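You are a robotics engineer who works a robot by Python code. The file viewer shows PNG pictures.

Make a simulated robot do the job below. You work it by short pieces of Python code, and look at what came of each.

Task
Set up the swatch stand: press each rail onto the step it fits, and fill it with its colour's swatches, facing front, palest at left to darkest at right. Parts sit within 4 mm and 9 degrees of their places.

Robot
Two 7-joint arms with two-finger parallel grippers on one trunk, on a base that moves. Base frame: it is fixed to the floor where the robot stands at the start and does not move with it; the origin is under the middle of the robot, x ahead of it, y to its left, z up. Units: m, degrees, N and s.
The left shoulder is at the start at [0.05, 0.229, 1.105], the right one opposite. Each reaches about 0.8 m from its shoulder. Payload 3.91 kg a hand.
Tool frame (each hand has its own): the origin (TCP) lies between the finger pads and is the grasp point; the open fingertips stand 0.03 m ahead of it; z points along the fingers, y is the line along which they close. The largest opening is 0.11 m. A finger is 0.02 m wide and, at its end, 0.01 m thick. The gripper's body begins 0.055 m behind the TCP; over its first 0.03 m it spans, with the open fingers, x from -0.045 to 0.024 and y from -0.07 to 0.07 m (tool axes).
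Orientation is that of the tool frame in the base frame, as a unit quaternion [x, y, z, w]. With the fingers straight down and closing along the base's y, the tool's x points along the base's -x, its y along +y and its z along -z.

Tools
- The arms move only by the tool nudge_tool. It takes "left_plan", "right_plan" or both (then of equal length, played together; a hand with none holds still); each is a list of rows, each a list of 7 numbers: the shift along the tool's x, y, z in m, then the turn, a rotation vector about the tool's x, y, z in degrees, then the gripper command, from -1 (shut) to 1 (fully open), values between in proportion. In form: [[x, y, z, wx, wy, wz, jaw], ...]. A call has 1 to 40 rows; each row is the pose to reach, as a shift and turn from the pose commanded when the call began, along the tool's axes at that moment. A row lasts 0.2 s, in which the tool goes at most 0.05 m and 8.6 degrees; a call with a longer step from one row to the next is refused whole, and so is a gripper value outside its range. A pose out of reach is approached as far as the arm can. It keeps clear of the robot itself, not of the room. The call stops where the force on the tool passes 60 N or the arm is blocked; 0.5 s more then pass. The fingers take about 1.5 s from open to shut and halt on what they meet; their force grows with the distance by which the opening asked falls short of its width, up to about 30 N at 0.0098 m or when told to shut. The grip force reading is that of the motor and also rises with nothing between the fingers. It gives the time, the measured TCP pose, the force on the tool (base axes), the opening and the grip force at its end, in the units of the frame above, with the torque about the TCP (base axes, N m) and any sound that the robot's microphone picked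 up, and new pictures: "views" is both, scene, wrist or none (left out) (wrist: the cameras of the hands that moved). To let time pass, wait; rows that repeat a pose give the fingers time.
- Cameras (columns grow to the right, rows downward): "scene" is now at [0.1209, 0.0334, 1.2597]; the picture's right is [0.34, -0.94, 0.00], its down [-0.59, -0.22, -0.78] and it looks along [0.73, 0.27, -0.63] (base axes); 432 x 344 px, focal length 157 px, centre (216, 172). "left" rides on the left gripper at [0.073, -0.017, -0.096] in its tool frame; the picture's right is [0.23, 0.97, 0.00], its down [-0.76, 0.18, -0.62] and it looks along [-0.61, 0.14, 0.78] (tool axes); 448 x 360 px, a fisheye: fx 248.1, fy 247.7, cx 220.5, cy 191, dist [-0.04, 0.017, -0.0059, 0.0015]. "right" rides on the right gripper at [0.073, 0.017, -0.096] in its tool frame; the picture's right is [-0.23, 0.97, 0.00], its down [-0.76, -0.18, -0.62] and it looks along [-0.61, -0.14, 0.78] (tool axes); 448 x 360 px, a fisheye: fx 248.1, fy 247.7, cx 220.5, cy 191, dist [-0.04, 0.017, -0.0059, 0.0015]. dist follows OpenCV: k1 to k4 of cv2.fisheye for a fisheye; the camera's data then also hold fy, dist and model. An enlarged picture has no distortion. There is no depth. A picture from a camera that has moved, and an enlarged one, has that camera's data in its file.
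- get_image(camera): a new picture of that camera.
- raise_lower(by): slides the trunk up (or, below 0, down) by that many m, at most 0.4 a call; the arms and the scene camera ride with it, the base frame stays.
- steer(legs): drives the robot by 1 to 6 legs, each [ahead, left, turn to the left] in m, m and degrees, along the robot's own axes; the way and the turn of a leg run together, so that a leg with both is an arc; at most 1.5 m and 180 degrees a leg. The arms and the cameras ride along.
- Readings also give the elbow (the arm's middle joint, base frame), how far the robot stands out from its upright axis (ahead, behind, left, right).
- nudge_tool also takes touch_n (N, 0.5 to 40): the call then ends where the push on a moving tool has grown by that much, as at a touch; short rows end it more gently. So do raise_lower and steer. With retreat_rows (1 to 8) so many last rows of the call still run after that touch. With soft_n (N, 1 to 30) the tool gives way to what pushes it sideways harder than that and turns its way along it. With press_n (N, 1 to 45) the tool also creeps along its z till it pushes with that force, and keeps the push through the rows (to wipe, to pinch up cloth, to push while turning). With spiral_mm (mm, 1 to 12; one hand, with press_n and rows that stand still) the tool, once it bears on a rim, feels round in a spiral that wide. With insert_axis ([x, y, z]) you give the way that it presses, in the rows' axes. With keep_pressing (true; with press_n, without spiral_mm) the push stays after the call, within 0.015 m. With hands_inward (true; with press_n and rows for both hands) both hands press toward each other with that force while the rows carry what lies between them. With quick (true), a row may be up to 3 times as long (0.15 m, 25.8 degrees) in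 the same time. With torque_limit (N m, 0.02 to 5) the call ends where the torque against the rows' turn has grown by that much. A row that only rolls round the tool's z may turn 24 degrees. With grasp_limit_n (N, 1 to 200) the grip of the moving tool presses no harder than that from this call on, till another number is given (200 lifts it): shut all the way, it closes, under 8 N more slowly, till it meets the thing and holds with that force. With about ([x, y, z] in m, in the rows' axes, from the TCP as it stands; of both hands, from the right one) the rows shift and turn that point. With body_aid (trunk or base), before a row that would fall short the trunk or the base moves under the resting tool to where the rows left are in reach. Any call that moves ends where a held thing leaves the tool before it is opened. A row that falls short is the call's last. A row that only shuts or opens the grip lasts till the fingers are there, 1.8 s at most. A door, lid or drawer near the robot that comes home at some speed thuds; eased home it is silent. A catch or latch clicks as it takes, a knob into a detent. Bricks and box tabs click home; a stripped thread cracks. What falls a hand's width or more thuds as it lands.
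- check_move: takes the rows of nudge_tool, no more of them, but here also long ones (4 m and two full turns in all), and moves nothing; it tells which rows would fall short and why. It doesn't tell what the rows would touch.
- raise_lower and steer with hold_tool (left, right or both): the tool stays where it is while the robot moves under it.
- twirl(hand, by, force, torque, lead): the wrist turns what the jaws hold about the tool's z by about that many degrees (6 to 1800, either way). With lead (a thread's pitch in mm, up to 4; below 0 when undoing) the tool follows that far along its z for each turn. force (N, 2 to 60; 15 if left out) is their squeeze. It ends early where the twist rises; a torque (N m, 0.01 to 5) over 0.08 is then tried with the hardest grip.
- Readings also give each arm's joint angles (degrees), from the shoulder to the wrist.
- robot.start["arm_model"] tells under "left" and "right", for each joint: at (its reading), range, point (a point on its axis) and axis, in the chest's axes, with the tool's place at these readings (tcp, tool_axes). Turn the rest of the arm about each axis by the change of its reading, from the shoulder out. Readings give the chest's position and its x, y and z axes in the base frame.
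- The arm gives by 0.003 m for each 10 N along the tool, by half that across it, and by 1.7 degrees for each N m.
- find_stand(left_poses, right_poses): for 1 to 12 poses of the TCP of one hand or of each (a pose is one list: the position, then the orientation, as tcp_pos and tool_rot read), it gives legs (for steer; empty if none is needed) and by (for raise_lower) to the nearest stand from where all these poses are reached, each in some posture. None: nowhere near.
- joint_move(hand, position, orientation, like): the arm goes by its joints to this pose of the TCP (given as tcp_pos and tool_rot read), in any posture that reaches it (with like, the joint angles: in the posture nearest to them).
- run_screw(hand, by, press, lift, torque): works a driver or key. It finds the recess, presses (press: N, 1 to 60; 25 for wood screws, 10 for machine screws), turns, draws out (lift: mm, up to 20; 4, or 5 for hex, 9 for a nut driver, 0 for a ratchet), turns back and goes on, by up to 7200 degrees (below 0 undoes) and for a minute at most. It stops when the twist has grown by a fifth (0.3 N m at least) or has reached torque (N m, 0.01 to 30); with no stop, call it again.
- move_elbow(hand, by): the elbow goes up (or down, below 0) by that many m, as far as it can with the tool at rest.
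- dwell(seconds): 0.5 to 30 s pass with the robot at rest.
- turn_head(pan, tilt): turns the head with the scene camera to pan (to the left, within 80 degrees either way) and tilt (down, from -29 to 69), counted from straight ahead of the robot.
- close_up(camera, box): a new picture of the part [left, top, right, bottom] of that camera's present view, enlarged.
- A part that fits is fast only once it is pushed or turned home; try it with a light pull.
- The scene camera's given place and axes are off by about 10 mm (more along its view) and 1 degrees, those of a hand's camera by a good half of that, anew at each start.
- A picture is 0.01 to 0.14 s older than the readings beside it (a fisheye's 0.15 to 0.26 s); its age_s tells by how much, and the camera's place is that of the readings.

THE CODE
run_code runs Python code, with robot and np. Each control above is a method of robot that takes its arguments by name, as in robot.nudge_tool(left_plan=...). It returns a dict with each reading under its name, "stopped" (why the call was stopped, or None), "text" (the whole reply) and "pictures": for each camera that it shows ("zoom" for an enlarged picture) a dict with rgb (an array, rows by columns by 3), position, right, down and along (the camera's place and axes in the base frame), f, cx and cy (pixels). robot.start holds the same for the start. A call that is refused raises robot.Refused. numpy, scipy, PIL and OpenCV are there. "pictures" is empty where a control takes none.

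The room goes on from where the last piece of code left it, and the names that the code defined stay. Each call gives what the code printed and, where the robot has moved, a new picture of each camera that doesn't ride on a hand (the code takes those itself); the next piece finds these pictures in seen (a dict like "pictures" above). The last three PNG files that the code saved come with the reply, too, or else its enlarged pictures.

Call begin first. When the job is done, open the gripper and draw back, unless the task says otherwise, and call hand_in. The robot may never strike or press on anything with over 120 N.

Request:
begin()

```text
The code runs in /workdir/runs/start0.
time_s: 0.0
left_tcp_pos: [0.3843, 0.355, 1.0211]
left_tool_rot: [0.0, 1.0, 0.0, 0.0]
left_force: [0.1, -0.1, -1.0]
left_wrist_torque: [0.02, 0.01, -0.03]
left_opening: 0.1103
left_grip_force: 0.2
left_joint angles: [-22.1, 116.9, 28.0, 112.4, 114.2, -83.7, 32.7]
left_elbow: [0.1214, 0.5024, 1.2361]
right_tcp_pos: [0.41, -0.0718, 1.0998]
right_tool_rot: [0.0, 1.0, 0.0, 0.001]
right_force: [-0.3, -0.8, 0.0]
right_wrist_torque: [0.01, 0.05, 0.02]
right_opening: 0.1102
right_grip_force: 0.1
right_joint angles: [99.4, 23.0, -67.2, 97.0, -77.2, 114.8, -101.4]
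right_elbow: [0.3388, -0.3332, 1.1632]
trunk travel left (down, up): [-0.325, 0.178]
robot x, y, heading: [-0.0019, 0.0008, -0.1]
stands out: [0.455, 0.295, 0.574, 0.4]
chest position: [-0.0009, 0.0, 1.105]
chest axes: [[1.0, 0.0, 0.0], [0.0, 1.0, 0.0], [0.0, 0.0, 1.0]]
head pan, tilt: [20.0, 39.0]
at 0 s; pictures: scene
```

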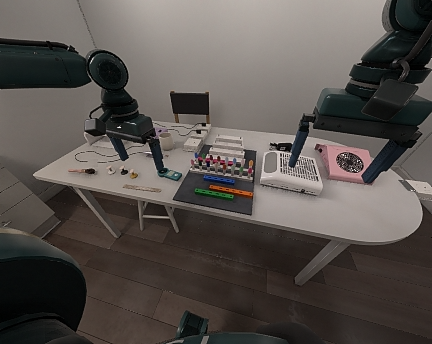

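```python
print(robot.start.keys())
print(robot.start['text'])
print(robot.start['arm_model'])
r=robot.close_up(camera='scene',box=[165,125,270,220])
print({k:(v if k!='rgb' else v.shape) for k,v in r['pictures']['zoom'].items()})
```

```text
dict_keys(['stopped', 'text', 'time_s', 'left_tcp_pos', 'left_tool_rot', 'left_force', 'left_wrist_torque', 'left_opening', 'left_grip_force', 'left_joint angles', 'left_elbow', 'right_tcp_pos', 'right_tool_rot', 'right_force', 'right_wrist_torque', 'right_opening', 'right_grip_force', 'right_joint angles', 'right_elbow', 'trunk travel left (down, up)', 'robot x, y, heading', 'stands out', 'chest position', 'chest axes', 'head pan, tilt', 'pictures', 'arm_model'])
time_s: 0.0
left_tcp_pos: [0.3843, 0.355, 1.0211]
left_tool_rot: [0.0, 1.0, 0.0, 0.0]
left_force: [0.1, -0.1, -1.0]
left_wrist_torque: [0.02, 0.01, -0.03]
left_opening: 0.1103
left_grip_force: 0.2
left_joint angles: [-22.1, 116.9, 28.0, 112.4, 114.2, -83.7, 32.7]
left_elbow: [0.1214, 0.5024, 1.2361]
right_tcp_pos: [0.41, -0.0718, 1.0998]
right_tool_rot: [0.0, 1.0, 0.0, 0.001]
right_force: [-0.3, -0.8, 0.0]
right_wrist_torque: [0.01, 0.05, 0.02]
right_opening: 0.1102
right_grip_force: 0.1
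right_joint angles: [99.4, 23.0, -67.2, 97.0, -77.2, 114.8, -101.4]
right_elbow: [0.3388, -0.3332, 1.1632]
trunk travel left (down, up): [-0.325, 0.178]
robot x, y, heading: [-0.0019, 0.0008, -0.1]
stands out: [0.455, 0.295, 0.574, 0.4]
chest position: [-0.0009, 0.0, 1.105]
chest axes: [[1.0, 0.0, 0.0], [0.0, 1.0, 0.0], [0.0, 0.0, 1.0]]
head pan, tilt: [20.0, 39.0]
{'left': {'at': [-22.14, 116.91, 27.99, 112.43, 114.25, -83.72, 32.73], 'range': [[-66.0, 170.0], [-23.0, 147.0], [-147.0, 147.0], [2.0, 144.0], [-164.0, 164.0], [-115.0, 115.0], [-172.0, 172.0]], 'point': [[0.05, 0.1646, 0.0], [0.05, 0.229, 0.0], [0.0659, 0.3119, 0.039], [0.1224, 0.5012, 0.1311], [0.2133, 0.4645, 0.1288], [0.384, 0.355, 0.1065], [0.384, 0.355, 0.0515]], 'axis': [[0.0, -1.0, 0.0], [0.9263, 0.0, -0.3769], [-0.1706, -0.8917, -0.4193], [0.138, 0.3997, -0.9062], [-0.8367, 0.5367, 0.1093], [-0.5399, -0.8417, -0.0003], [-0.0002, -0.0002, 1.0]], 'slides': [False, False, False, False, False, False, False], 'tcp': [0.384, 0.3551, -0.0835], 'tool_axes': [[-1.0, -0.0008, -0.0002], [-0.0008, 1.0, 0.0002], [0.0002, 0.0002, -1.0]]}, 'right': {'at': [99.35, 22.98, -67.24, 96.96, -77.16, 114.76, -101.45], 'range': [[-66.0, 170.0], [-23.0, 147.0], [-147.0, 147.0], [2.0, 144.0], [-164.0, 164.0], [-115.0, 115.0], [-172.0, 172.0]], 'point': [[0.05, -0.1646, 0.0], [0.05, -0.229, 0.0], [0.1345, -0.2653, 0.0139], [0.3374, -0.3331, 0.0552], [0.3735, -0.2533, 0.0994], [0.4102, -0.0718, 0.1849], [0.4102, -0.0718, 0.1299]], 'axis': [[0.0, -1.0, 0.0], [0.1625, 0.0, -0.9867], [0.9084, -0.3905, 0.1496], [-0.299, -0.3562, 0.8853], [0.1801, 0.89, 0.4189], [-0.9801, 0.1984, -0.0002], [0.0002, 0.0, -1.0]], 'slides': [False, False, False, False, False, False, False], 'tcp': [0.4102, -0.0718, -0.0051], 'tool_axes': [[-1.0, 0.0,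 -0.0002], [0.0, 1.0, 0.0], [0.0002, 0.0, -1.0]]}}
{'position': array([0.1209, 0.0334, 1.2597]), 'right': array([ 0.3423, -0.9396,  0.    ]), 'down': array([-0.5908, -0.2152, -0.7776]), 'along': array([ 0.7306,  0.2662, -0.6288]), 'f': 570.0, 'cx': 210.6, 'cy': 170.2, 'age_s': 0.054, 'rgb': (344, 432, 3)}
at 0 s; pictures: 002_zoom.png
```

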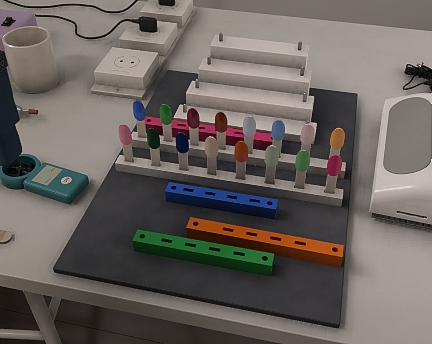

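```python
from PIL import Image
import cv2
def save(p,name,s=1):
    im=Image.fromarray(p['rgb'] if isinstance(p,dict) else p)
    if s!=1: im=im.resize((int(im.width*s),int(im.height*s)),Image.LANCZOS)
    im.save(name)
Z={}
for i,b in enumerate([[200,128,256,172],[188,145,258,190],[186,168,258,210]]):
    r=robot.close_up(camera='scene',box=b)
    Z[i]=r['pictures']['zoom']
    save(Z[i],f'z{i}.png',2.5)
    print({k:(v if k!='rgb' else v.shape) for k,v in r['pictures']['zoom'].items()})
```

```text
{'position': array([0.1209, 0.0334, 1.2597]), 'right': array([ 0.3423, -0.9396,  0.    ]), 'down': array([-0.5908, -0.2152, -0.7776]), 'along': array([ 0.7306,  0.2662, -0.6288]), 'f': 1214.3, 'cx': 123.4, 'cy': 341.7, 'age_s': 0.054, 'rgb': (344, 432, 3)}
{'position': array([0.1209, 0.0334, 1.2597]), 'right': array([ 0.3423, -0.9396,  0.    ]), 'down': array([-0.5908, -0.2152, -0.7776]), 'along': array([ 0.7306,  0.2662, -0.6288]), 'f': 971.5, 'cx': 172.8, 'cy': 199.8, 'age_s': 0.054, 'rgb': (344, 432, 3)}
{'position': array([0.1209, 0.0334, 1.2597]), 'right': array([ 0.3423, -0.9396,  0.    ]), 'down': array([-0.5908, -0.2152, -0.7776]), 'along': array([ 0.7306,  0.2662, -0.6288]), 'f': 944.5, 'cx': 180.0, 'cy': 70.0, 'age_s': 0.054, 'rgb': (344, 432, 3)}
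at 0 s; pictures: z0.png, z1.png, z2.png
```

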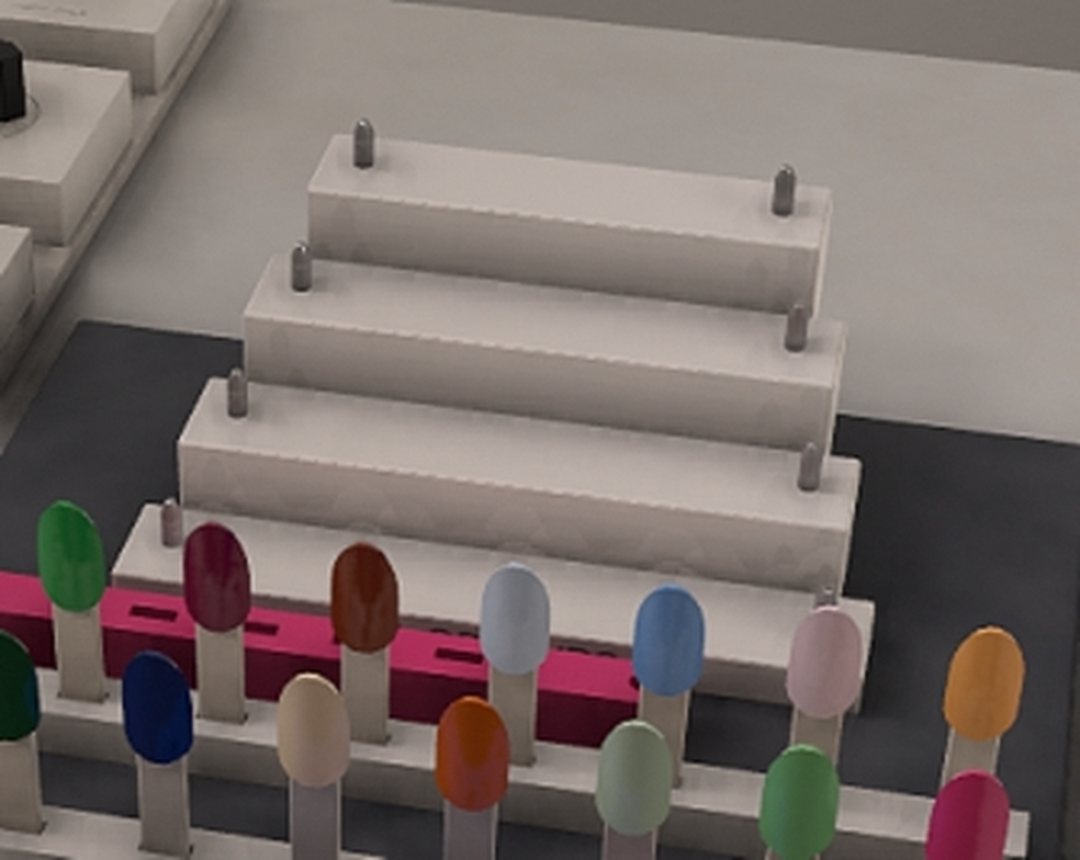

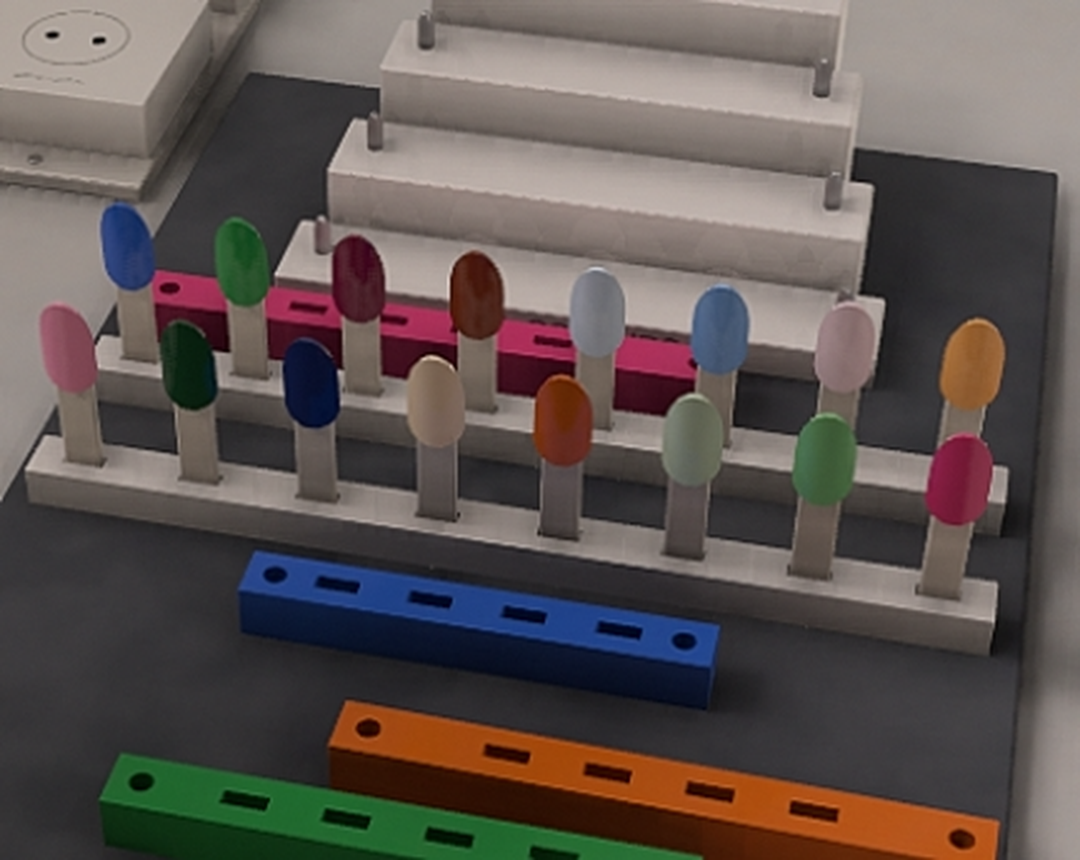

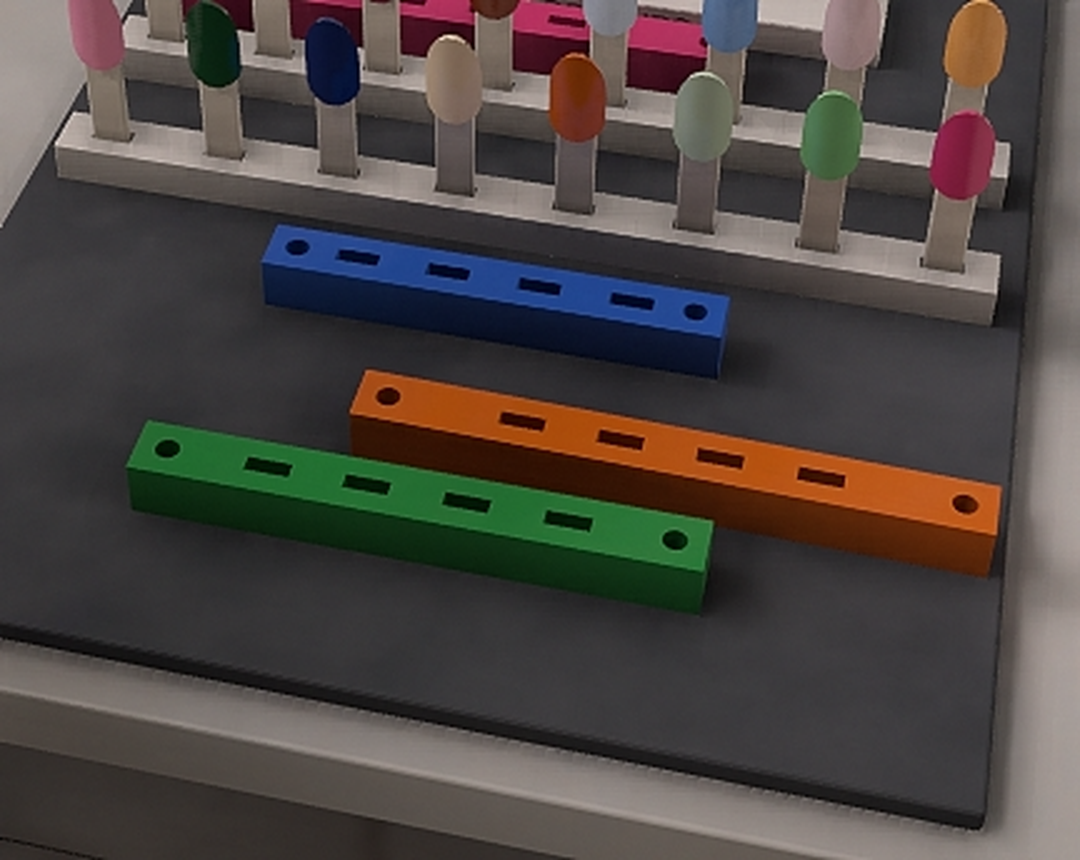

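```python
rl=robot.get_image(camera='left'); rr=robot.get_image(camera='right')
for n,r in (('left',rl),('right',rr)):
    p=r['pictures'][n]
    print({k:(v if k!='rgb' else v.shape) for k,v in p.items()})
    save(p,n+'.png',2)
save(robot.start['pictures']['scene'],'sc.png',2.5)
print(rl['text'])
```

```text
{'position': array([0.311 , 0.3378, 1.1177]), 'right': array([-2.287e-01,  9.735e-01,  3.000e-04]), 'down': array([0.7608, 0.1785, 0.624 ]), 'along': array([ 0.6074,  0.1429, -0.7815]), 'f': 248.1, 'cx': 220.5, 'cy': 191.0, 'fy': 247.7, 'dist': array([-0.04  ,  0.017 , -0.0059,  0.0015]), 'model': 'fisheye', 'age_s': 0.217, 'rgb': (360, 448, 3)}
{'position': array([ 0.3381, -0.0554,  1.1962]), 'right': array([ 2.276e-01,  9.738e-01, -5.000e-04]), 'down': array([ 0.7612, -0.1776,  0.6238]), 'along': array([ 0.6074, -0.1424, -0.7816]), 'f': 248.1, 'cx': 220.5, 'cy': 191.0, 'fy': 247.7, 'dist': array([-0.04  ,  0.017 , -0.0059,  0.0015]), 'model': 'fisheye', 'age_s': 0.198, 'rgb': (360, 448, 3)}
taken
at 0 s; pictures: left.png, right.png, sc.png
```

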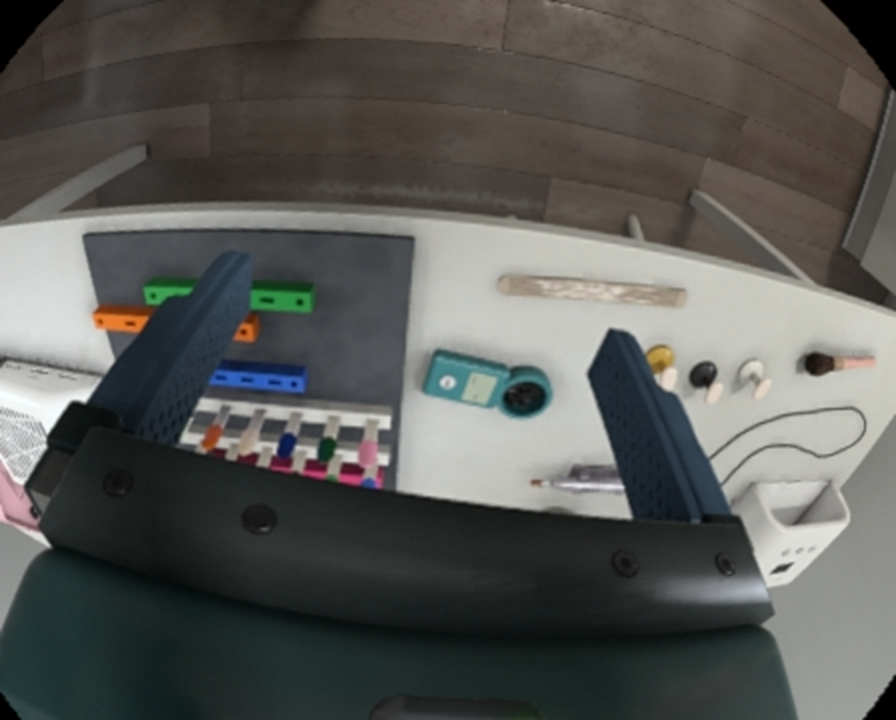

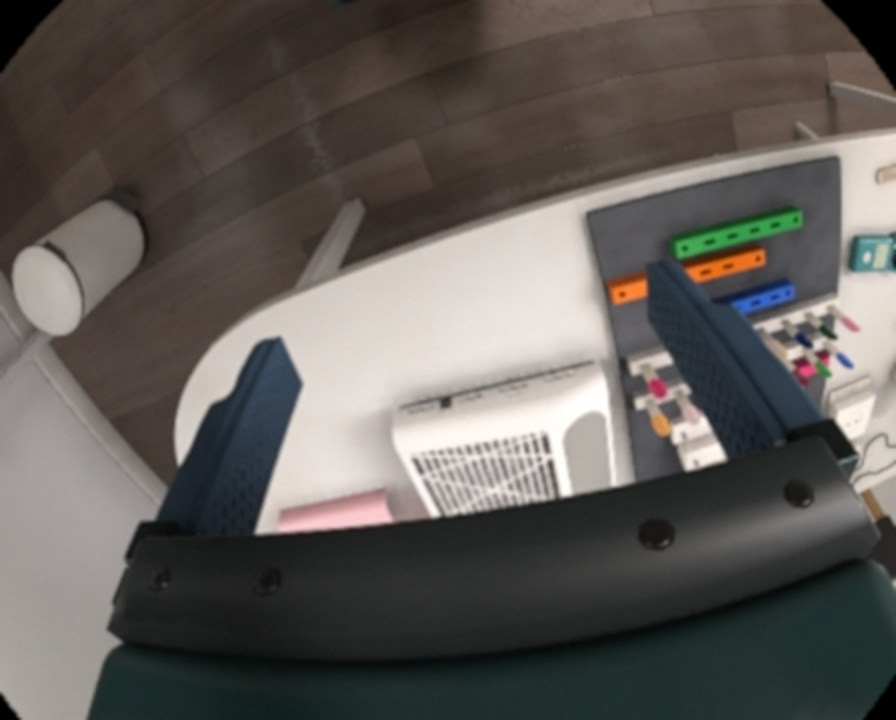

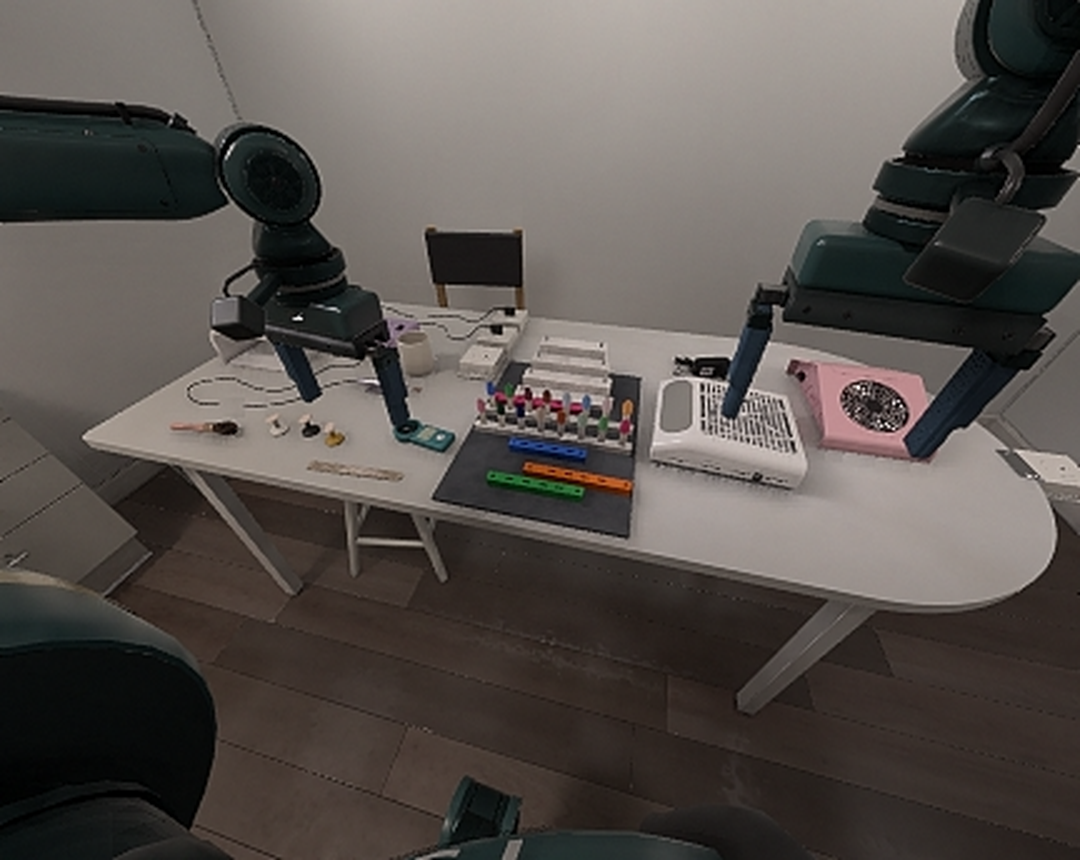

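```python
from scipy.spatial.transform import Rotation as Rot
np.set_printoptions(precision=4,suppress=True,linewidth=160)
def ray(p,u,v):
    f=p['f']; fy=p.get('fy',f)
    x=(u-p['cx'])/f; y=(v-p['cy'])/fy
    if p.get('model')=='fisheye':
        td=np.hypot(x,y); k=p['dist']; t=td
        for _ in range(20):
            t=td/(1+k[0]*t**2+k[1]*t**4+k[2]*t**6+k[3]*t**8)
        s=np.tan(t)/td if td>1e-9 else 1
        x*=s;y*=s
    d=x*np.array(p['right'])+y*np.array(p['down'])+np.array(p['along'])
    return np.array(p['position']),d/np.linalg.norm(d)
def proj(p,X):
    X=np.atleast_2d(X)-np.array(p['position'])
    x=X@np.array(p['right']);y=X@np.array(p['down']);z=X@np.array(p['along'])
    x=x/z;y=y/z
    if p.get('model')=='fisheye':
        r=np.hypot(x,y);t=np.arctan(r);k=p['dist']
        s=t*(1+k[0]*t**2+k[1]*t**4+k[2]*t**6+k[3]*t**8)/np.maximum(r,1e-9)
        x=x*s;y=y*s
    return np.c_[p['cx']+p['f']*x,p['cy']+p.get('fy',p['f'])*y]
def tri(rays):
    A=np.zeros((3,3));b=np.zeros(3)
    for o,d in rays:
        M=np.eye(3)-np.outer(d,d);A+=M;b+=M@o
    X=np.linalg.solve(A,b)
    return X,[float(np.linalg.norm(np.cross(X-o,d))) for o,d in rays]
def onz(p,u,v,z):
    o,d=ray(p,u,v);return o+d*(z-o[2])/d[2]
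L0=rl['pictures']['left'];R0=rr['pictures']['right']
print(tri([ray(L0,150,151),ray(R0,397.5,110),ray(Z[2],167/2.5,448/2.5)]))
print(tri([ray(L0,76.5,147),ray(R0,342,124),ray(Z[2],675/2.5,540/2.5)]))
print(tri([ray(L0,42,118),ray(R0,293.5,106.5),ray(Z[2],983/2.5,818/2.5)]))
print(tri([ray(L0,207,119),ray(R0,419.5,78.5)]))
```

```text
(array([0.5255, 0.2698, 0.7865]), [0.008693474795190914, 0.005579907840676998, 0.005394633086892152])
(array([0.5438, 0.1304, 0.7836]), [0.009282668595656499, 0.007464683933029686, 0.00692561754288717])
(array([0.5043, 0.0384, 0.7595]), [0.007049213593697342, 0.00837486886811696, 0.0077654919545628144])
(array([0.4598, 0.3511, 0.7672]), [0.006648468969449507, 0.006648468969449305])
at 0 s; pictures: none, as the robot has not moved
```

```python
import time
for n,(u,v),z in [('mat far L',(78,322),0.765),('step1 L front top',(113,572),0.78),('step1 R back',(873,603),0.78),('top L pin',(363,165),0.84),('top R pin',(783,212),0.84)]:
    print(n,onz(Z[0],u/2.5,v/2.5,z))
for n,(u,v),z in [('rack1 L',(83,460),0.78),('rack1 R',(940,595),0.78),('rack2 L',(140,357),0.78),('pink hole L',(170,288),0.783),('mat far R',(1057,175),0.765)]:
    print(n,onz(Z[1],u/2.5,v/2.5,z))
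def Rdown(yaw,tilt=0):
    # fingers down; yaw = direction (deg) of tool +x in base
    c,s=np.cos(np.radians(yaw)),np.sin(np.radians(yaw))
    x=np.array([c,s,0]);z=np.array([0,0,-1.]);y=np.cross(z,x)
    return Rot.from_matrix(np.c_[x,y,z])
for yaw in (98,-82):
    q=list(Rdown(yaw).as_quat())
    poses=[[0.88,0.34,0.95]+q,[0.90,0.20,0.95]+q,[0.53,0.2,0.79]+q,[0.68,0.1,0.82]+q,[0.65,0.36,0.82]+q]
    print(yaw,robot.find_stand(left_poses=poses)['text'])
    print(yaw,robot.find_stand(right_poses=poses)['text'])
```

```text
mat far L [0.9328 0.4104 0.765 ]
step1 L front top [0.779  0.3323 0.78  ]
step1 R back [0.8375 0.1263 0.78  ]
top L pin [0.9291 0.3101 0.84  ]
top R pin [0.9427 0.1824 0.84  ]
rack1 L [0.6589 0.3485 0.78  ]
rack1 R [0.6876 0.0779 0.78  ]
rack2 L [0.7165 0.3557 0.78  ]
pink hole L [0.754  0.3616 0.783 ]
mat far R [0.9669 0.0835 0.765 ]
98 legs: [[0.225, 0.15, 0.0], [0.0, 0.0, -30.0]]
by: 0.0
98 legs: [[0.225, 0.075, 0.0], [0.0, 0.0, 90.0]]
by: 0.1
-82 legs: [[0.225, 0.15, 0.0], [0.0, 0.0, -30.0]]
by: 0.0
-82 legs: [[0.225, 0.075, 0.0], [0.0, 0.0, 90.0]]
by: 0.1
at 0 s; pictures: scene
```

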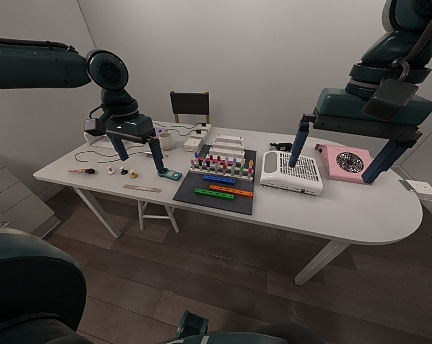

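```python
r=robot.turn_head(pan=0,tilt=69)
p=r['pictures']['scene'];save(p,'sc.png',2.5)
print(r['text'])
print({k:(v if k!='rgb' else v.shape) for k,v in p.items()})
S0=robot.start['pictures']['scene']
print('caster',onz(S0,195,320,0.1),onz(S0,195,320,0.2),'leg R',onz(S0,298,283,0),'leg L',onz(S0,117,236,0),'chair',onz(S0,177,232,0),onz(S0,141,230,0))
```

```text
time_s: 1.4
left_tcp_pos: [0.3843, 0.355, 1.0211]
left_tool_rot: [0.0, 1.0, 0.0, 0.0]
left_force: [0.2, 0.1, 1.5]
left_wrist_torque: [0.0, 0.02, 0.02]
left_opening: 0.1103
left_grip_force: 0.0
left_joint angles: [-22.1, 116.9, 28.0, 112.4, 114.2, -83.7, 32.7]
left_elbow: [0.1214, 0.5024, 1.2361]
right_tcp_pos: [0.4101, -0.0718, 1.0998]
right_tool_rot: [0.0, 1.0, 0.0, 0.001]
right_force: [-0.4, -0.1, -0.2]
right_wrist_torque: [0.01, 0.02, 0.01]
right_opening: 0.1102
right_grip_force: 0.0
right_joint angles: [99.4, 23.0, -67.2, 97.0, -77.2, 114.8, -101.4]
right_elbow: [0.3388, -0.3332, 1.1632]
trunk travel left (down, up): [-0.325, 0.178]
robot x, y, heading: [-0.0019, 0.0008, -0.1]
stands out: [0.455, 0.295, 0.574, 0.4]
chest position: [-0.0009, 0.0, 1.105]
chest axes: [[1.0, 0.0, 0.0], [0.0, 1.0, 0.0], [0.0, 0.0, 1.0]]
head pan, tilt: [0.1, 68.7]
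{'position': array([0.0908, 0.0001, 1.2175]), 'right': array([ 0.0016, -1.    ,  0.    ]), 'down': array([-0.9318, -0.0015, -0.363 ]), 'along': array([ 0.363 ,  0.0006, -0.9318]), 'f': 157.4, 'cx': 216.0, 'cy': 172.0, 'age_s': 0.035, 'rgb': (344, 432, 3)}
caster [0.2313 0.1947 0.1   ] [0.2217 0.1808 0.2   ] leg R [ 0.6477 -0.368   0.    ] leg L [0.4876 1.0594 0.    ] chair [ 0.6935  0.6011 -0.    ] [0.6023 0.9068 0.    ]
at 1 s; pictures: scene, sc.png
```

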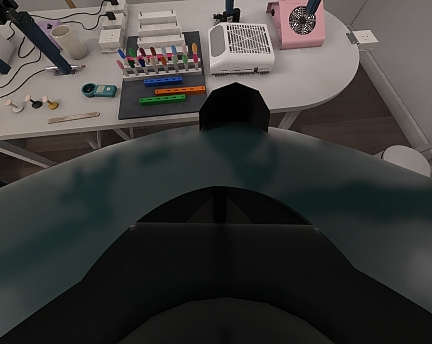

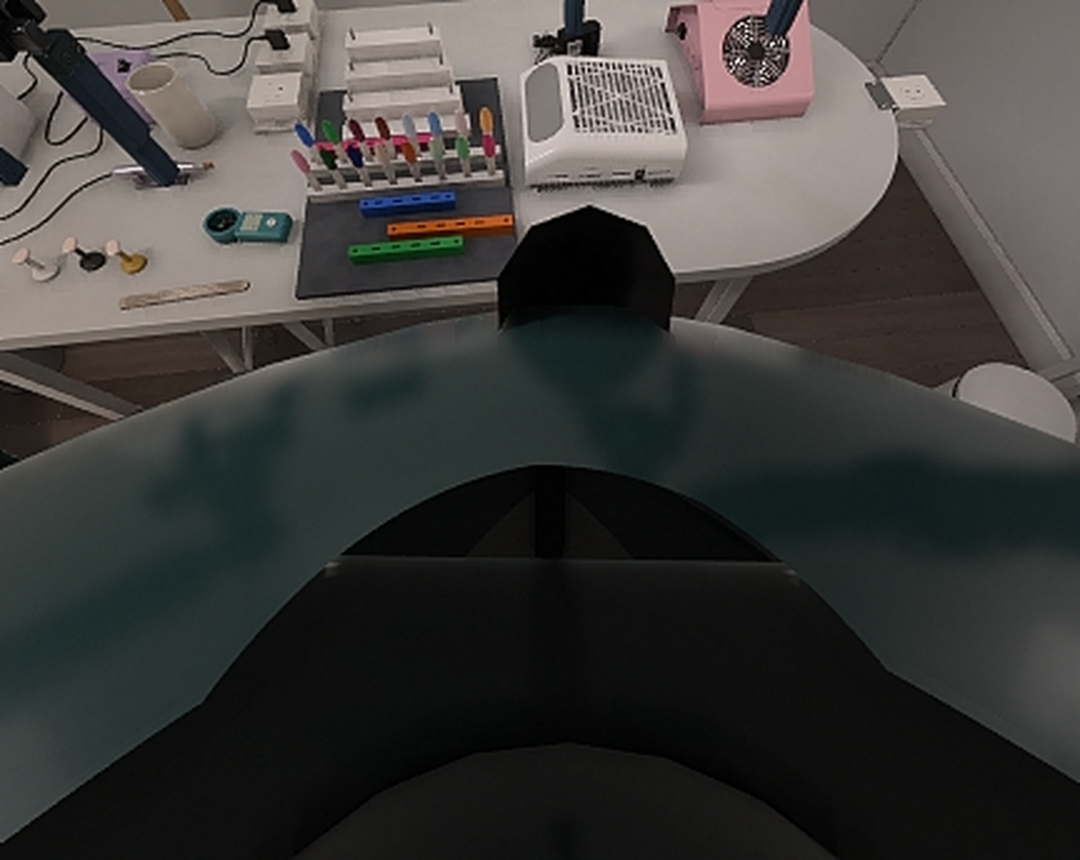

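```python
ST={'last':r}
JAW={'left':1.0,'right':1.0}
def upd(r):
    if 'left_tcp_pos' in r or 'right_tcp_pos' in r:
        d=dict(ST['last']);d.update(r);ST['last']=d
    return r
def pose(h):
    r=ST['last'];return np.array(r[h+'_tcp_pos'],float),Rot.from_quat(r[h+'_tool_rot'])
def rows_to(h,P,R=None,jaw=None,step=0.03,astep=7.0,hold=0):
    p0,R0=pose(h)
    if R is None:R=R0
    if jaw is None: jaw=JAW[h]
    d=R0.inv().apply(np.array(P)-p0); w=np.degrees((R0.inv()*R).as_rotvec())
    n=max(1,int(np.ceil(max(np.linalg.norm(d)/step,np.linalg.norm(w)/astep))))
    rows=[[*map(float,d*(i+1)/n),*map(float,w*(i+1)/n),float(jaw)] for i in range(n)]
    return rows+[rows[-1]]*hold
def brief(h,r=None):
    r=ST['last']
    p,R=pose(h);M=R.as_matrix()
    print(h,'t',r['time_s'],'p',p,'yaw %.2f'%np.degrees(np.arctan2(M[1,0],M[0,0])),'z',M[:,2],'F',r[h+'_force'],'T',r[h+'_wrist_torque'],'open',r[h+'_opening'],'grip',r[h+'_grip_force'],'stop',r['stopped'])
def move(h,P,R=None,jaw=None,step=0.03,astep=7.0,hold=0,quiet=False,**kw):
    rows=rows_to(h,P,R,jaw,step,astep,hold)
    assert len(rows)<=40,len(rows)
    if jaw is not None: JAW[h]=jaw
    r=upd(robot.nudge_tool(**{h+'_plan':rows},**kw))
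    if not quiet or r['stopped']: brief(h)
    return r
def chk(h,P,R=None):
    return robot.check_move(**{h+'_plan':rows_to(h,P,R,step=0.05,astep=8.5)})['text']
r=robot.turn_head(pan=15,tilt=42);upd(r)
print(chk('right',[0.41,-0.15,1.1],Rdown(-90)))
print(chk('right',[0.41,-0.15,1.1],Rdown(90)))
```

```text
right hand would fall short: row 9, 10, 11 (row 9: joint 6, 7 at its end (1 is at the shoulder); short by 0.007 m and 7.0 degrees; another posture of the arm reaches the last pose; with body_aid the robot looks for a place from which the rows are in reach)
every row is in reach
at 3 s; pictures: scene
```

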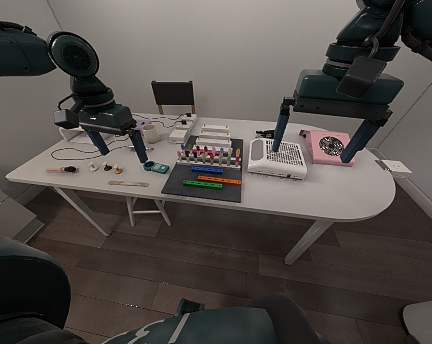

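```python
print(chk('right',[0.41,-0.10,1.1],Rdown(40)))
r=move('right',[0.41,-0.10,1.1],Rdown(40),views='wrist')
p=r['pictures']['right'];save(p,'right.png',2);R1=p
print(r['text'])
```

```text
every row is in reach
right t 7.2 p [ 0.4109 -0.1006  1.1009] yaw 39.99 z [-0.0007  0.0019 -1.    ] F [0.5, -0.6, 0.1] T [0.01, 0.01, 0.02] open 0.1102 grip 0.0 stop None
time_s: 7.2
left_tcp_pos: [0.3842, 0.355, 1.021]
left_tool_rot: [0.0, 1.0, 0.0, 0.0]
left_force: [-0.3, -0.3, -0.5]
left_wrist_torque: [0.0, 0.02, 0.0]
left_opening: 0.1103
left_grip_force: 0.0
left_joint angles: [-22.1, 116.9, 28.0, 112.4, 114.2, -83.7, 32.7]
left_elbow: [0.1214, 0.5024, 1.2361]
right_tcp_pos: [0.4109, -0.1006, 1.1009]
right_tool_rot: [0.94, 0.342, 0.0, -0.001]
right_force: [0.5, -0.6, 0.1]
right_wrist_torque: [0.01, 0.01, 0.02]
right_opening: 0.1102
right_grip_force: 0.0
right_joint angles: [123.3, 30.6, -97.8, 99.3, -60.2, 94.8, 28.0]
right_elbow: [0.2793, -0.3705, 1.2523]
right joints allow a turn about the tool's z of: [170.0, -200.0]
trunk travel left (down, up): [-0.325, 0.178]
robot x, y, heading: [-0.0019, 0.0008, -0.1]
stands out: [0.504, 0.295, 0.574, 0.432]
chest position: [-0.0009, 0.0, 1.105]
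chest axes: [[1.0, 0.0, 0.0], [0.0, 1.0, 0.0], [0.0, 0.0, 1.0]]
head pan, tilt: [15.1, 42.1]
at 7 s; pictures: scene, right.png
```

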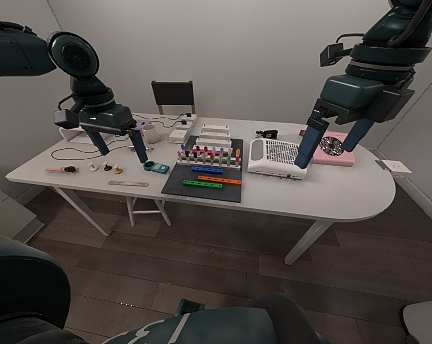

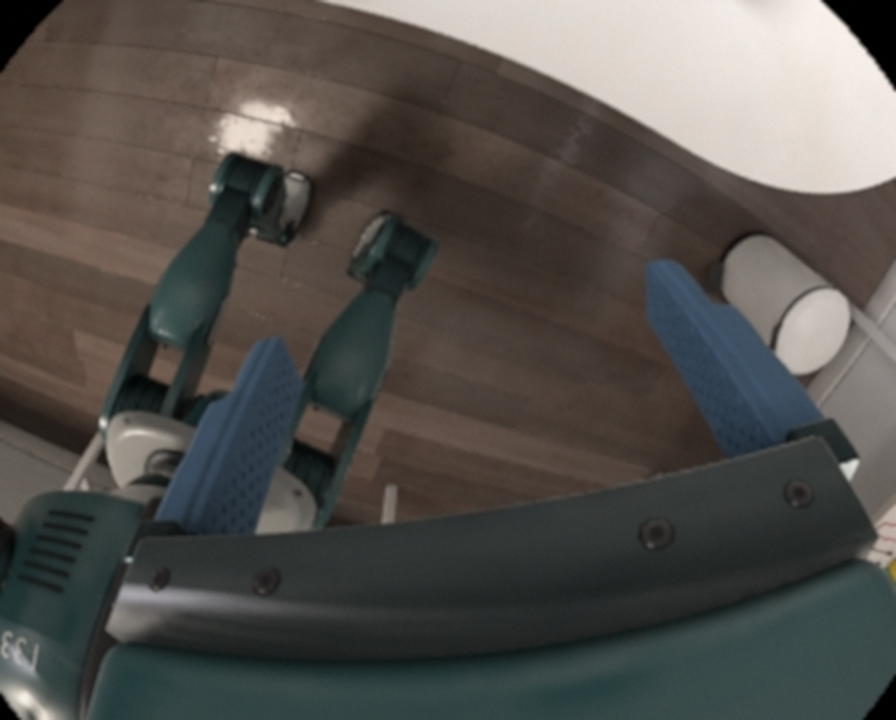

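```python
Rt=Rdown(10)*Rot.from_rotvec([0,np.radians(-25),0])
print(Rt.as_matrix()[:,2])
print(chk('right',[0.36,-0.25,1.0],Rt))
r=move('right',[0.36,-0.25,1.0],Rt,views='wrist')
p=r['pictures']['right'];save(p,'right.png',2);R2=p
```

```text
[-0.4162 -0.0734 -0.9063]
every row is in reach
right t 9.2 p [ 0.3589 -0.2507  1.0001] yaw 10.12 z [-0.417  -0.0741 -0.9059] F [-0.5, -0.4, 0.3] T [0.01, -0.01, 0.02] open 0.1102 grip 0.1 stop None
at 9 s; pictures: scene, right.png
```

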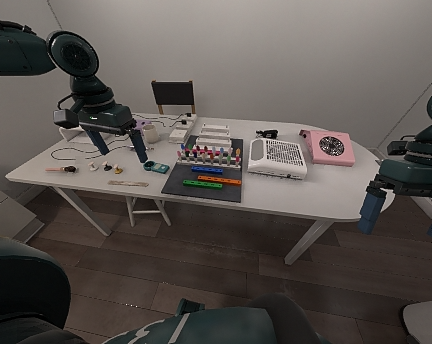

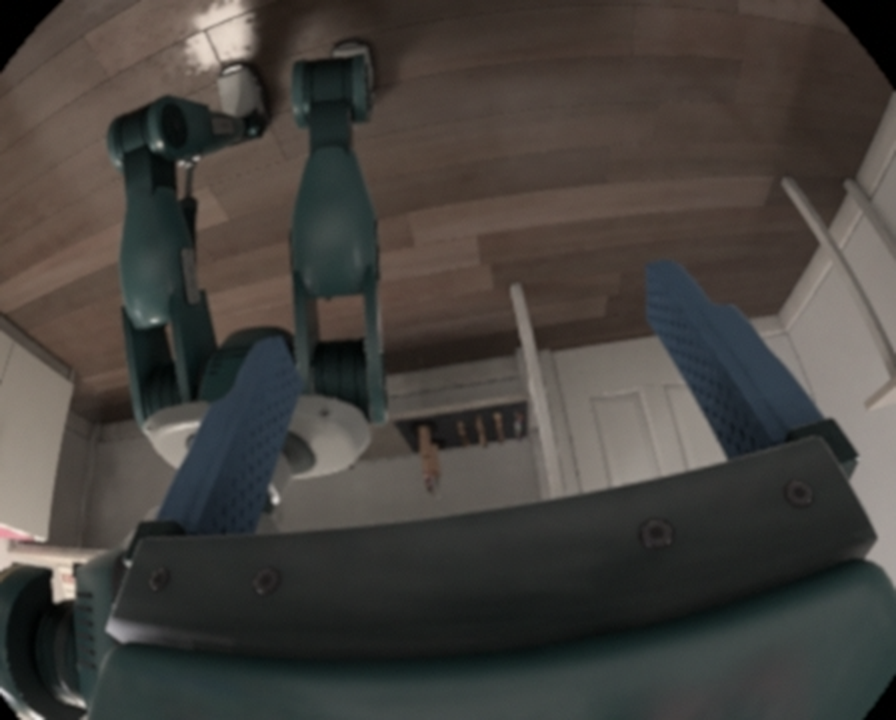

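```python
for n,a,b in [('Lknee',(248,178),(150,130)),('Rknee',(405,252),(330,92)),('Lthigh',(175,335),(148,320)),('Rthigh',(340,410),(335,290)),('Lhip',(112,425),(150,425))]:
    print(n,tri([ray(R1,a[0]/2,a[1]/2),ray(R2,b[0]/2,b[1]/2)]))
# table edge
for u,v in [(83,442),(300,487),(640,557),(900,606)]:
    print(onz(S0,u/2.5,v/2.5,0.76))
for yaw in (98,-82):
    q=list(Rdown(yaw).as_quat())
    poses=[[0.93,0.29,0.97]+q,[0.945,0.20,0.97]+q,[0.94,0.25,0.86]+q,[0.53,0.2,0.79]+q,[0.69,0.08,0.82]+q,[0.73,0.08,0.92]+q,[0.65,0.36,0.82]+q]
    print(yaw,robot.find_stand(left_poses=poses)['text'])
```

```text
Lknee (array([0.1594, 0.1336, 0.432 ]), [0.009016530824282625, 0.009016530824282732])
Rknee (array([ 0.1718, -0.1543,  0.4866]), [0.0033593388699348415, 0.0033593388699348866])
Lthigh (array([0.0342, 0.1063, 0.7048]), [0.00241298902842537, 0.002412989028425505])
Rthigh (array([ 0.0094, -0.1433,  0.6895]), [0.002173571072213883, 0.0021735710722139926])
Lhip (array([-0.0826,  0.1561,  0.7969]), [0.002154385375439865, 0.0021543853754400016])
[0.3622 1.0679 0.76  ]
[0.4149 0.578  0.76  ]
[0.477  0.0095 0.76  ]
[ 0.5198 -0.3195  0.76  ]
98 legs: [[0.3, -0.15, 0.0], [0.0, 0.0, -30.0]]
by: 0.0
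-82 legs: [[0.3, -0.15, 0.0], [0.0, 0.0, -30.0]]
by: 0.0
at 9 s; pictures: scene
```

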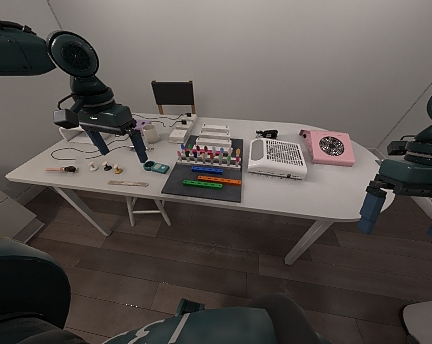

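```python
r=move('right',[0.33,-0.30,1.08],Rdown(60))
r=move('left',[0.38,0.355,1.06])
r=upd(robot.steer(legs=[[0.12,0.05,0],[0,0,-20]],touch_n=8))
print(r['text'])
```

```text
right t 11.3 p [ 0.3311 -0.2977  1.079 ] yaw 60.16 z [ 0.0065 -0.0032 -1.    ] F [-0.7, 1.1, 1.1] T [-0.01, 0.01, 0.03] open 0.1102 grip 0.0 stop None
left t 12.2 p [0.3796 0.3555 1.0605] yaw -179.89 z [ 0.  0. -1.] F [0.9, 0.7, 0.9] T [0.01, -0.02, 0.03] open 0.1103 grip 0.1 stop None
time_s: 18.2
left_tcp_pos: [0.5961, 0.2556, 1.0592]
left_tool_rot: [0.171, 0.985, 0.0, 0.0]
left_force: [-0.3, -0.9, 0.4]
left_wrist_torque: [0.0, 0.0, -0.02]
left_opening: 0.1103
left_grip_force: 0.0
left_joint angles: [-18.2, 118.1, 29.6, 110.3, 118.0, -88.7, 31.7]
left_elbow: [0.3935, 0.4823, 1.2488]
right_tcp_pos: [0.3282, -0.3426, 1.0787]
right_tool_rot: [0.939, 0.344, 0.001, 0.003]
right_force: [-0.3, 0.4, 0.5]
right_wrist_torque: [0.01, 0.02, 0.0]
right_opening: 0.1102
right_grip_force: 0.0
right_joint angles: [128.8, 71.3, -99.7, 122.0, -65.0, 106.2, -6.8]
right_elbow: [0.0791, -0.4841, 1.1767]
trunk travel left (down, up): [-0.326, 0.177]
robot x, y, heading: [0.1201, 0.0517, -19.7]
stands out: [0.426, 0.295, 0.571, 0.581]
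chest position: [0.1183, 0.0502, 1.1065]
chest axes: [[0.9414, -0.3374, 0.0], [0.3374, 0.9414, 0.0001], [0.0, -0.0001, 1.0]]
head pan, tilt: [15.1, 42.1]
at 18 s; pictures: scene
```

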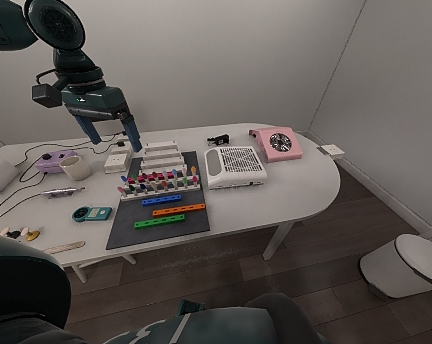

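```python
c,s=np.cos(np.radians(19.7)),np.sin(np.radians(19.7))
t0=ST['last']['time_s']
r=upd(robot.steer(legs=[[0.14*c,0.14*s,0]],touch_n=8))
print(r['text'])
r=upd(robot.turn_head(pan=38,tilt=48))
save(r['pictures']['scene'],'sc.png',2.5)
```

```text
time_s: 21.5
left_tcp_pos: [0.7342, 0.2578, 1.0597]
left_tool_rot: [0.172, 0.985, 0.0, 0.0]
left_force: [0.7, 0.4, -0.5]
left_wrist_torque: [-0.01, 0.01, 0.03]
left_opening: 0.1103
left_grip_force: 0.1
left_joint angles: [-18.2, 118.1, 29.6, 110.3, 118.0, -88.7, 31.7]
left_elbow: [0.5335, 0.482, 1.245]
right_tcp_pos: [0.4656, -0.3405, 1.0788]
right_tool_rot: [0.939, 0.343, 0.0, 0.002]
right_force: [0.3, 0.5, 1.4]
right_wrist_torque: [0.0, 0.0, 0.0]
right_opening: 0.1102
right_grip_force: 0.1
right_joint angles: [128.8, 71.3, -99.7, 122.0, -65.0, 106.3, -6.8]
right_elbow: [0.2178, -0.4847, 1.1778]
trunk travel left (down, up): [-0.326, 0.177]
robot x, y, heading: [0.2573, 0.0528, -19.8]
stands out: [0.427, 0.295, 0.571, 0.58]
chest position: [0.2576, 0.0519, 1.105]
chest axes: [[0.9408, -0.3391, -0.0002], [0.3391, 0.9408, -0.0003], [0.0002, 0.0002, 1.0]]
head pan, tilt: [15.1, 42.1]
at 23 s; pictures: scene, sc.png
```

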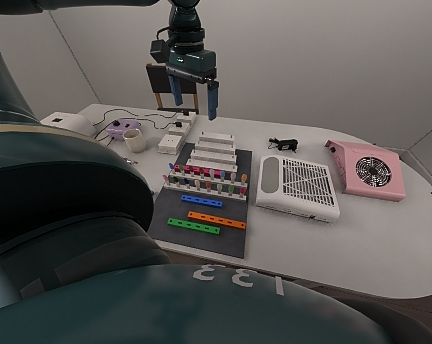

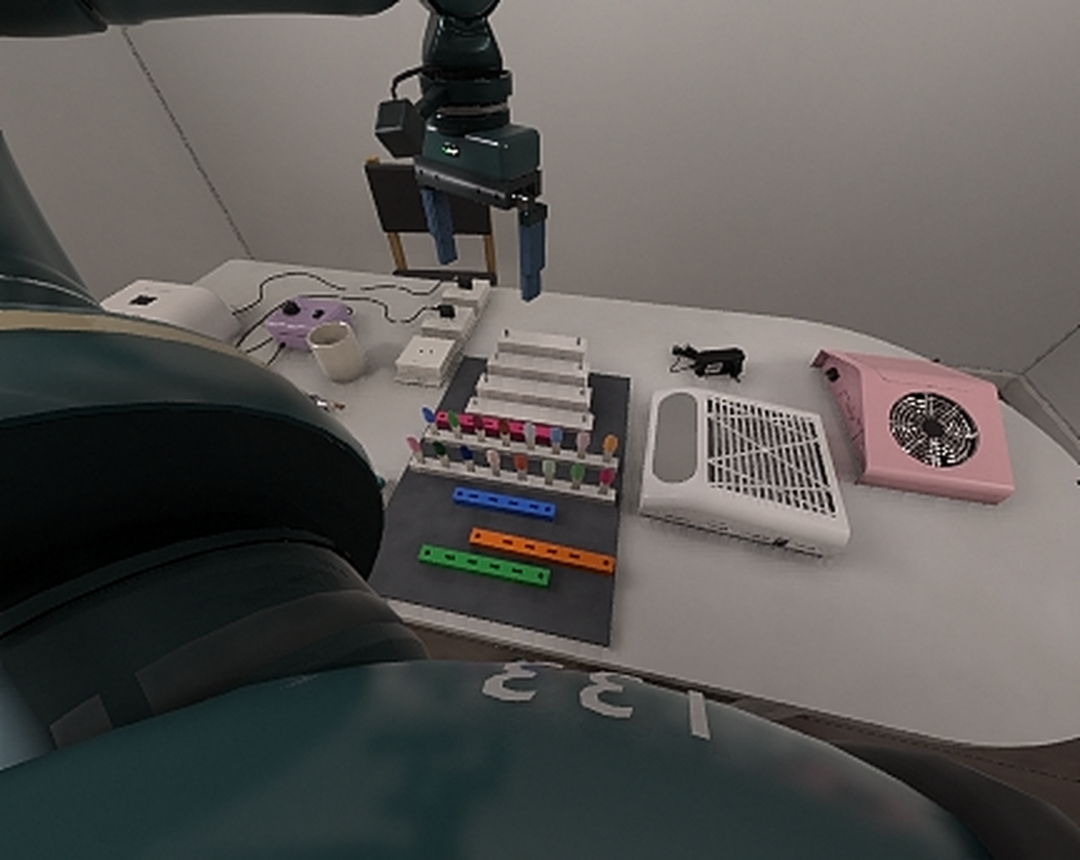

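```python
for yaw in (98,-82):
    for P in [[0.73,0.25,1.0],[0.93,0.29,0.97],[0.945,0.20,0.97],[0.94,0.25,0.86],[0.53,0.2,0.79],[0.58,0.15,0.79],[0.69,0.08,0.82],[0.73,0.08,0.92],[0.65,0.36,0.82]]:
        print(yaw,P,chk('left',P,Rdown(yaw)))
```

```text
98 [0.73, 0.25, 1.0] every row is in reach
98 [0.93, 0.29, 0.97] every row is in reach
98 [0.945, 0.2, 0.97] every row is in reach
98 [0.94, 0.25, 0.86] left hand would fall short: row 8 (row 8: joint 1, 2 at its end (1 is at the shoulder); short by 0.013 m and 3.0 degrees; another posture of the arm reaches the last pose; with body_aid the robot looks for a place from which the rows are in reach)
98 [0.53, 0.2, 0.79] left hand would fall short: row 6, 7, 8 (row 6: joint 4 at its end (1 is at the shoulder); short by 0.04 m and 7.0 degrees; the last pose is in reach with the trunk moved by 0.05 m; with body_aid the robot looks for a place from which the rows are in reach)
98 [0.58, 0.15, 0.79] every row is in reach
98 [0.69, 0.08, 0.82] every row is in reach
98 [0.73, 0.08, 0.92] every row is in reach
98 [0.65, 0.36, 0.82] every row is in reach
-82 [0.73, 0.25, 1.0] every row is in reach
-82 [0.93, 0.29, 0.97] every row is in reach
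-82 [0.945, 0.2, 0.97] every row is in reach
-82 [0.94, 0.25, 0.86] left hand would fall short: row 14 (row 14: joint 1, 2 at its end (1 is at the shoulder); short by 0.012 m and 5.0 degrees; another posture of the arm reaches the last pose; with body_aid the robot looks for a place from which the rows are in reach)
-82 [0.53, 0.2, 0.79] left hand would fall short: row 10, 11, 12, 13, 14 (row 10: joint 4 at its end (1 is at the shoulder); short by 0.025 m and 8.0 degrees; the last pose is in reach with the trunk moved by 0.05 m; with body_aid the robot looks for a place from which the rows are in reach)
-82 [0.58, 0.15, 0.79] left hand would fall short: row 12, 13, 14 (row 12: joint 1, 7 at its end (1 is at the shoulder); short by 0.014 m and 5.0 degrees; another posture of the arm reaches the last pose; with body_aid the robot looks for a place from which the rows are in reach)
-82 [0.69, 0.08, 0.82] left hand would fall short: row 13, 14 (row 13: joint 2, 7 at its end (1 is at the shoulder); short by 0.006 m and 2.0 degrees; another posture of the arm reaches the last pose; with body_aid the robot looks for a place from which the rows are in reach)
-82 [0.73, 0.08, 0.92] every row is in reach
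-82 [0.65, 0.36, 0.82] every row is in reach
at 23 s; pictures: scene
```

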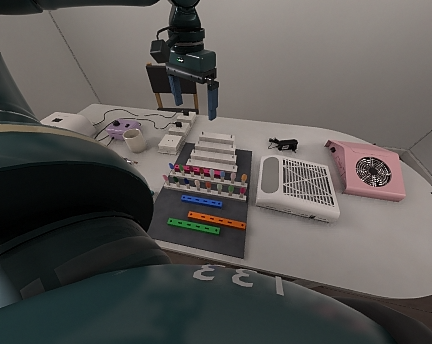

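```python
from scipy.optimize import least_squares
AM=robot.start['arm_model']
def fk(h,q):
    m=AM[h];T=np.eye(4);pts=[]
    for i in range(7):
        a=np.array(m['axis'][i]);a=a/np.linalg.norm(a);p=np.array(m['point'][i])
        pts.append(T[:3,:3]@p+T[:3,3])
        Ri=Rot.from_rotvec(a*np.radians(q[i]-m['at'][i])).as_matrix()
        Ti=np.eye(4);Ti[:3,:3]=Ri;Ti[:3,3]=p-Ri@p;T=T@Ti
    P=T[:3,:3]@np.array(m['tcp'])+T[:3,3];M=T[:3,:3]@np.array(m['tool_axes']).T
    C=np.array(ST['last']['chest axes']).T;c=np.array(ST['last']['chest position'])
    return C@P+c,Rot.from_matrix(C@M),[C@x+c for x in pts]
P,Rr,pts=fk('left',ST['last']['left_joint angles']);print(P,Rr.as_quat(),pts[3],pose('left')[0])
def ik(h,P,R,q0,w=1e-4):
    rg=np.array(AM[h]['range']);mid=rg.mean(1);half=(rg[:,1]-rg[:,0])/2
    def f(q):
        p,r,_=fk(h,q)
        return np.r_[(p-P),0.2*(r*R.inv()).as_rotvec(),0.003*((q-mid)/half)**3]
    s=least_squares(f,np.clip(q0,rg[:,0]+1,rg[:,1]-1),bounds=(rg[:,0],rg[:,1]))
    return s.x,np.linalg.norm(s.fun[:6]),fk(h,s.x)[2][3]
rng=np.random.default_rng(0)
rg=np.array(AM['left']['range'])
for k in range(12):
    q,e,el=ik('left',np.array([0.75,0.25,0.98]),Rdown(98),rng.uniform(rg[:,0],rg[:,1]))
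    print(q.round(0),round(e,4),el)
```

```text
[0.7349 0.2571 1.0595] [ 0.1716  0.9852 -0.0004  0.0002] [0.5341 0.481  1.2466] [0.7339 0.2576 1.0599]
[107.  74. -97. 112. -82.  97. 156.] 0.0 [0.5751 0.4918 1.1329]
[ 140.  -20.  137.  112. -131.  -57. -122.] 0.0001 [0.5417 0.095  1.3216]
[ 140.  -20.  137.  112. -131.  -57. -122.] 0.0001 [0.5417 0.095  1.3216]
[-23. 125.  17. 112. -63.  70. 148.] 0.0 [0.5518 0.4552 1.2651]
[107.  74. -97. 112. -82.  97. 156.] 0.0 [0.5751 0.4918 1.1329]
[  95.   69.  -84.  123.  -90.  103. -172.] 0.0828 [0.5976 0.4734 1.1189]
[  95.   69.  -84.  123.  -90.  103. -172.] 0.0828 [0.5976 0.4734 1.1189]
[ -18.  147.  -24.  118. -164.  -28. -112.] 0.1055 [0.5312 0.3831 1.3428]
[104.  74. -94. 112.  97. -97. -24.] 0.0 [0.5759 0.4917 1.1287]
[104.  74. -94. 112.  97. -97. -24.] 0.0 [0.5759 0.4917 1.1287]
[-23. 125.  17. 112. -63.  70. 148.] 0.0 [0.5518 0.4552 1.2651]
[  84.   35. -147.    2. -164. -115.  -88.] 0.2527 [0.6814 0.3202 1.0613]
at 23 s; pictures: none, as the robot has not moved
```

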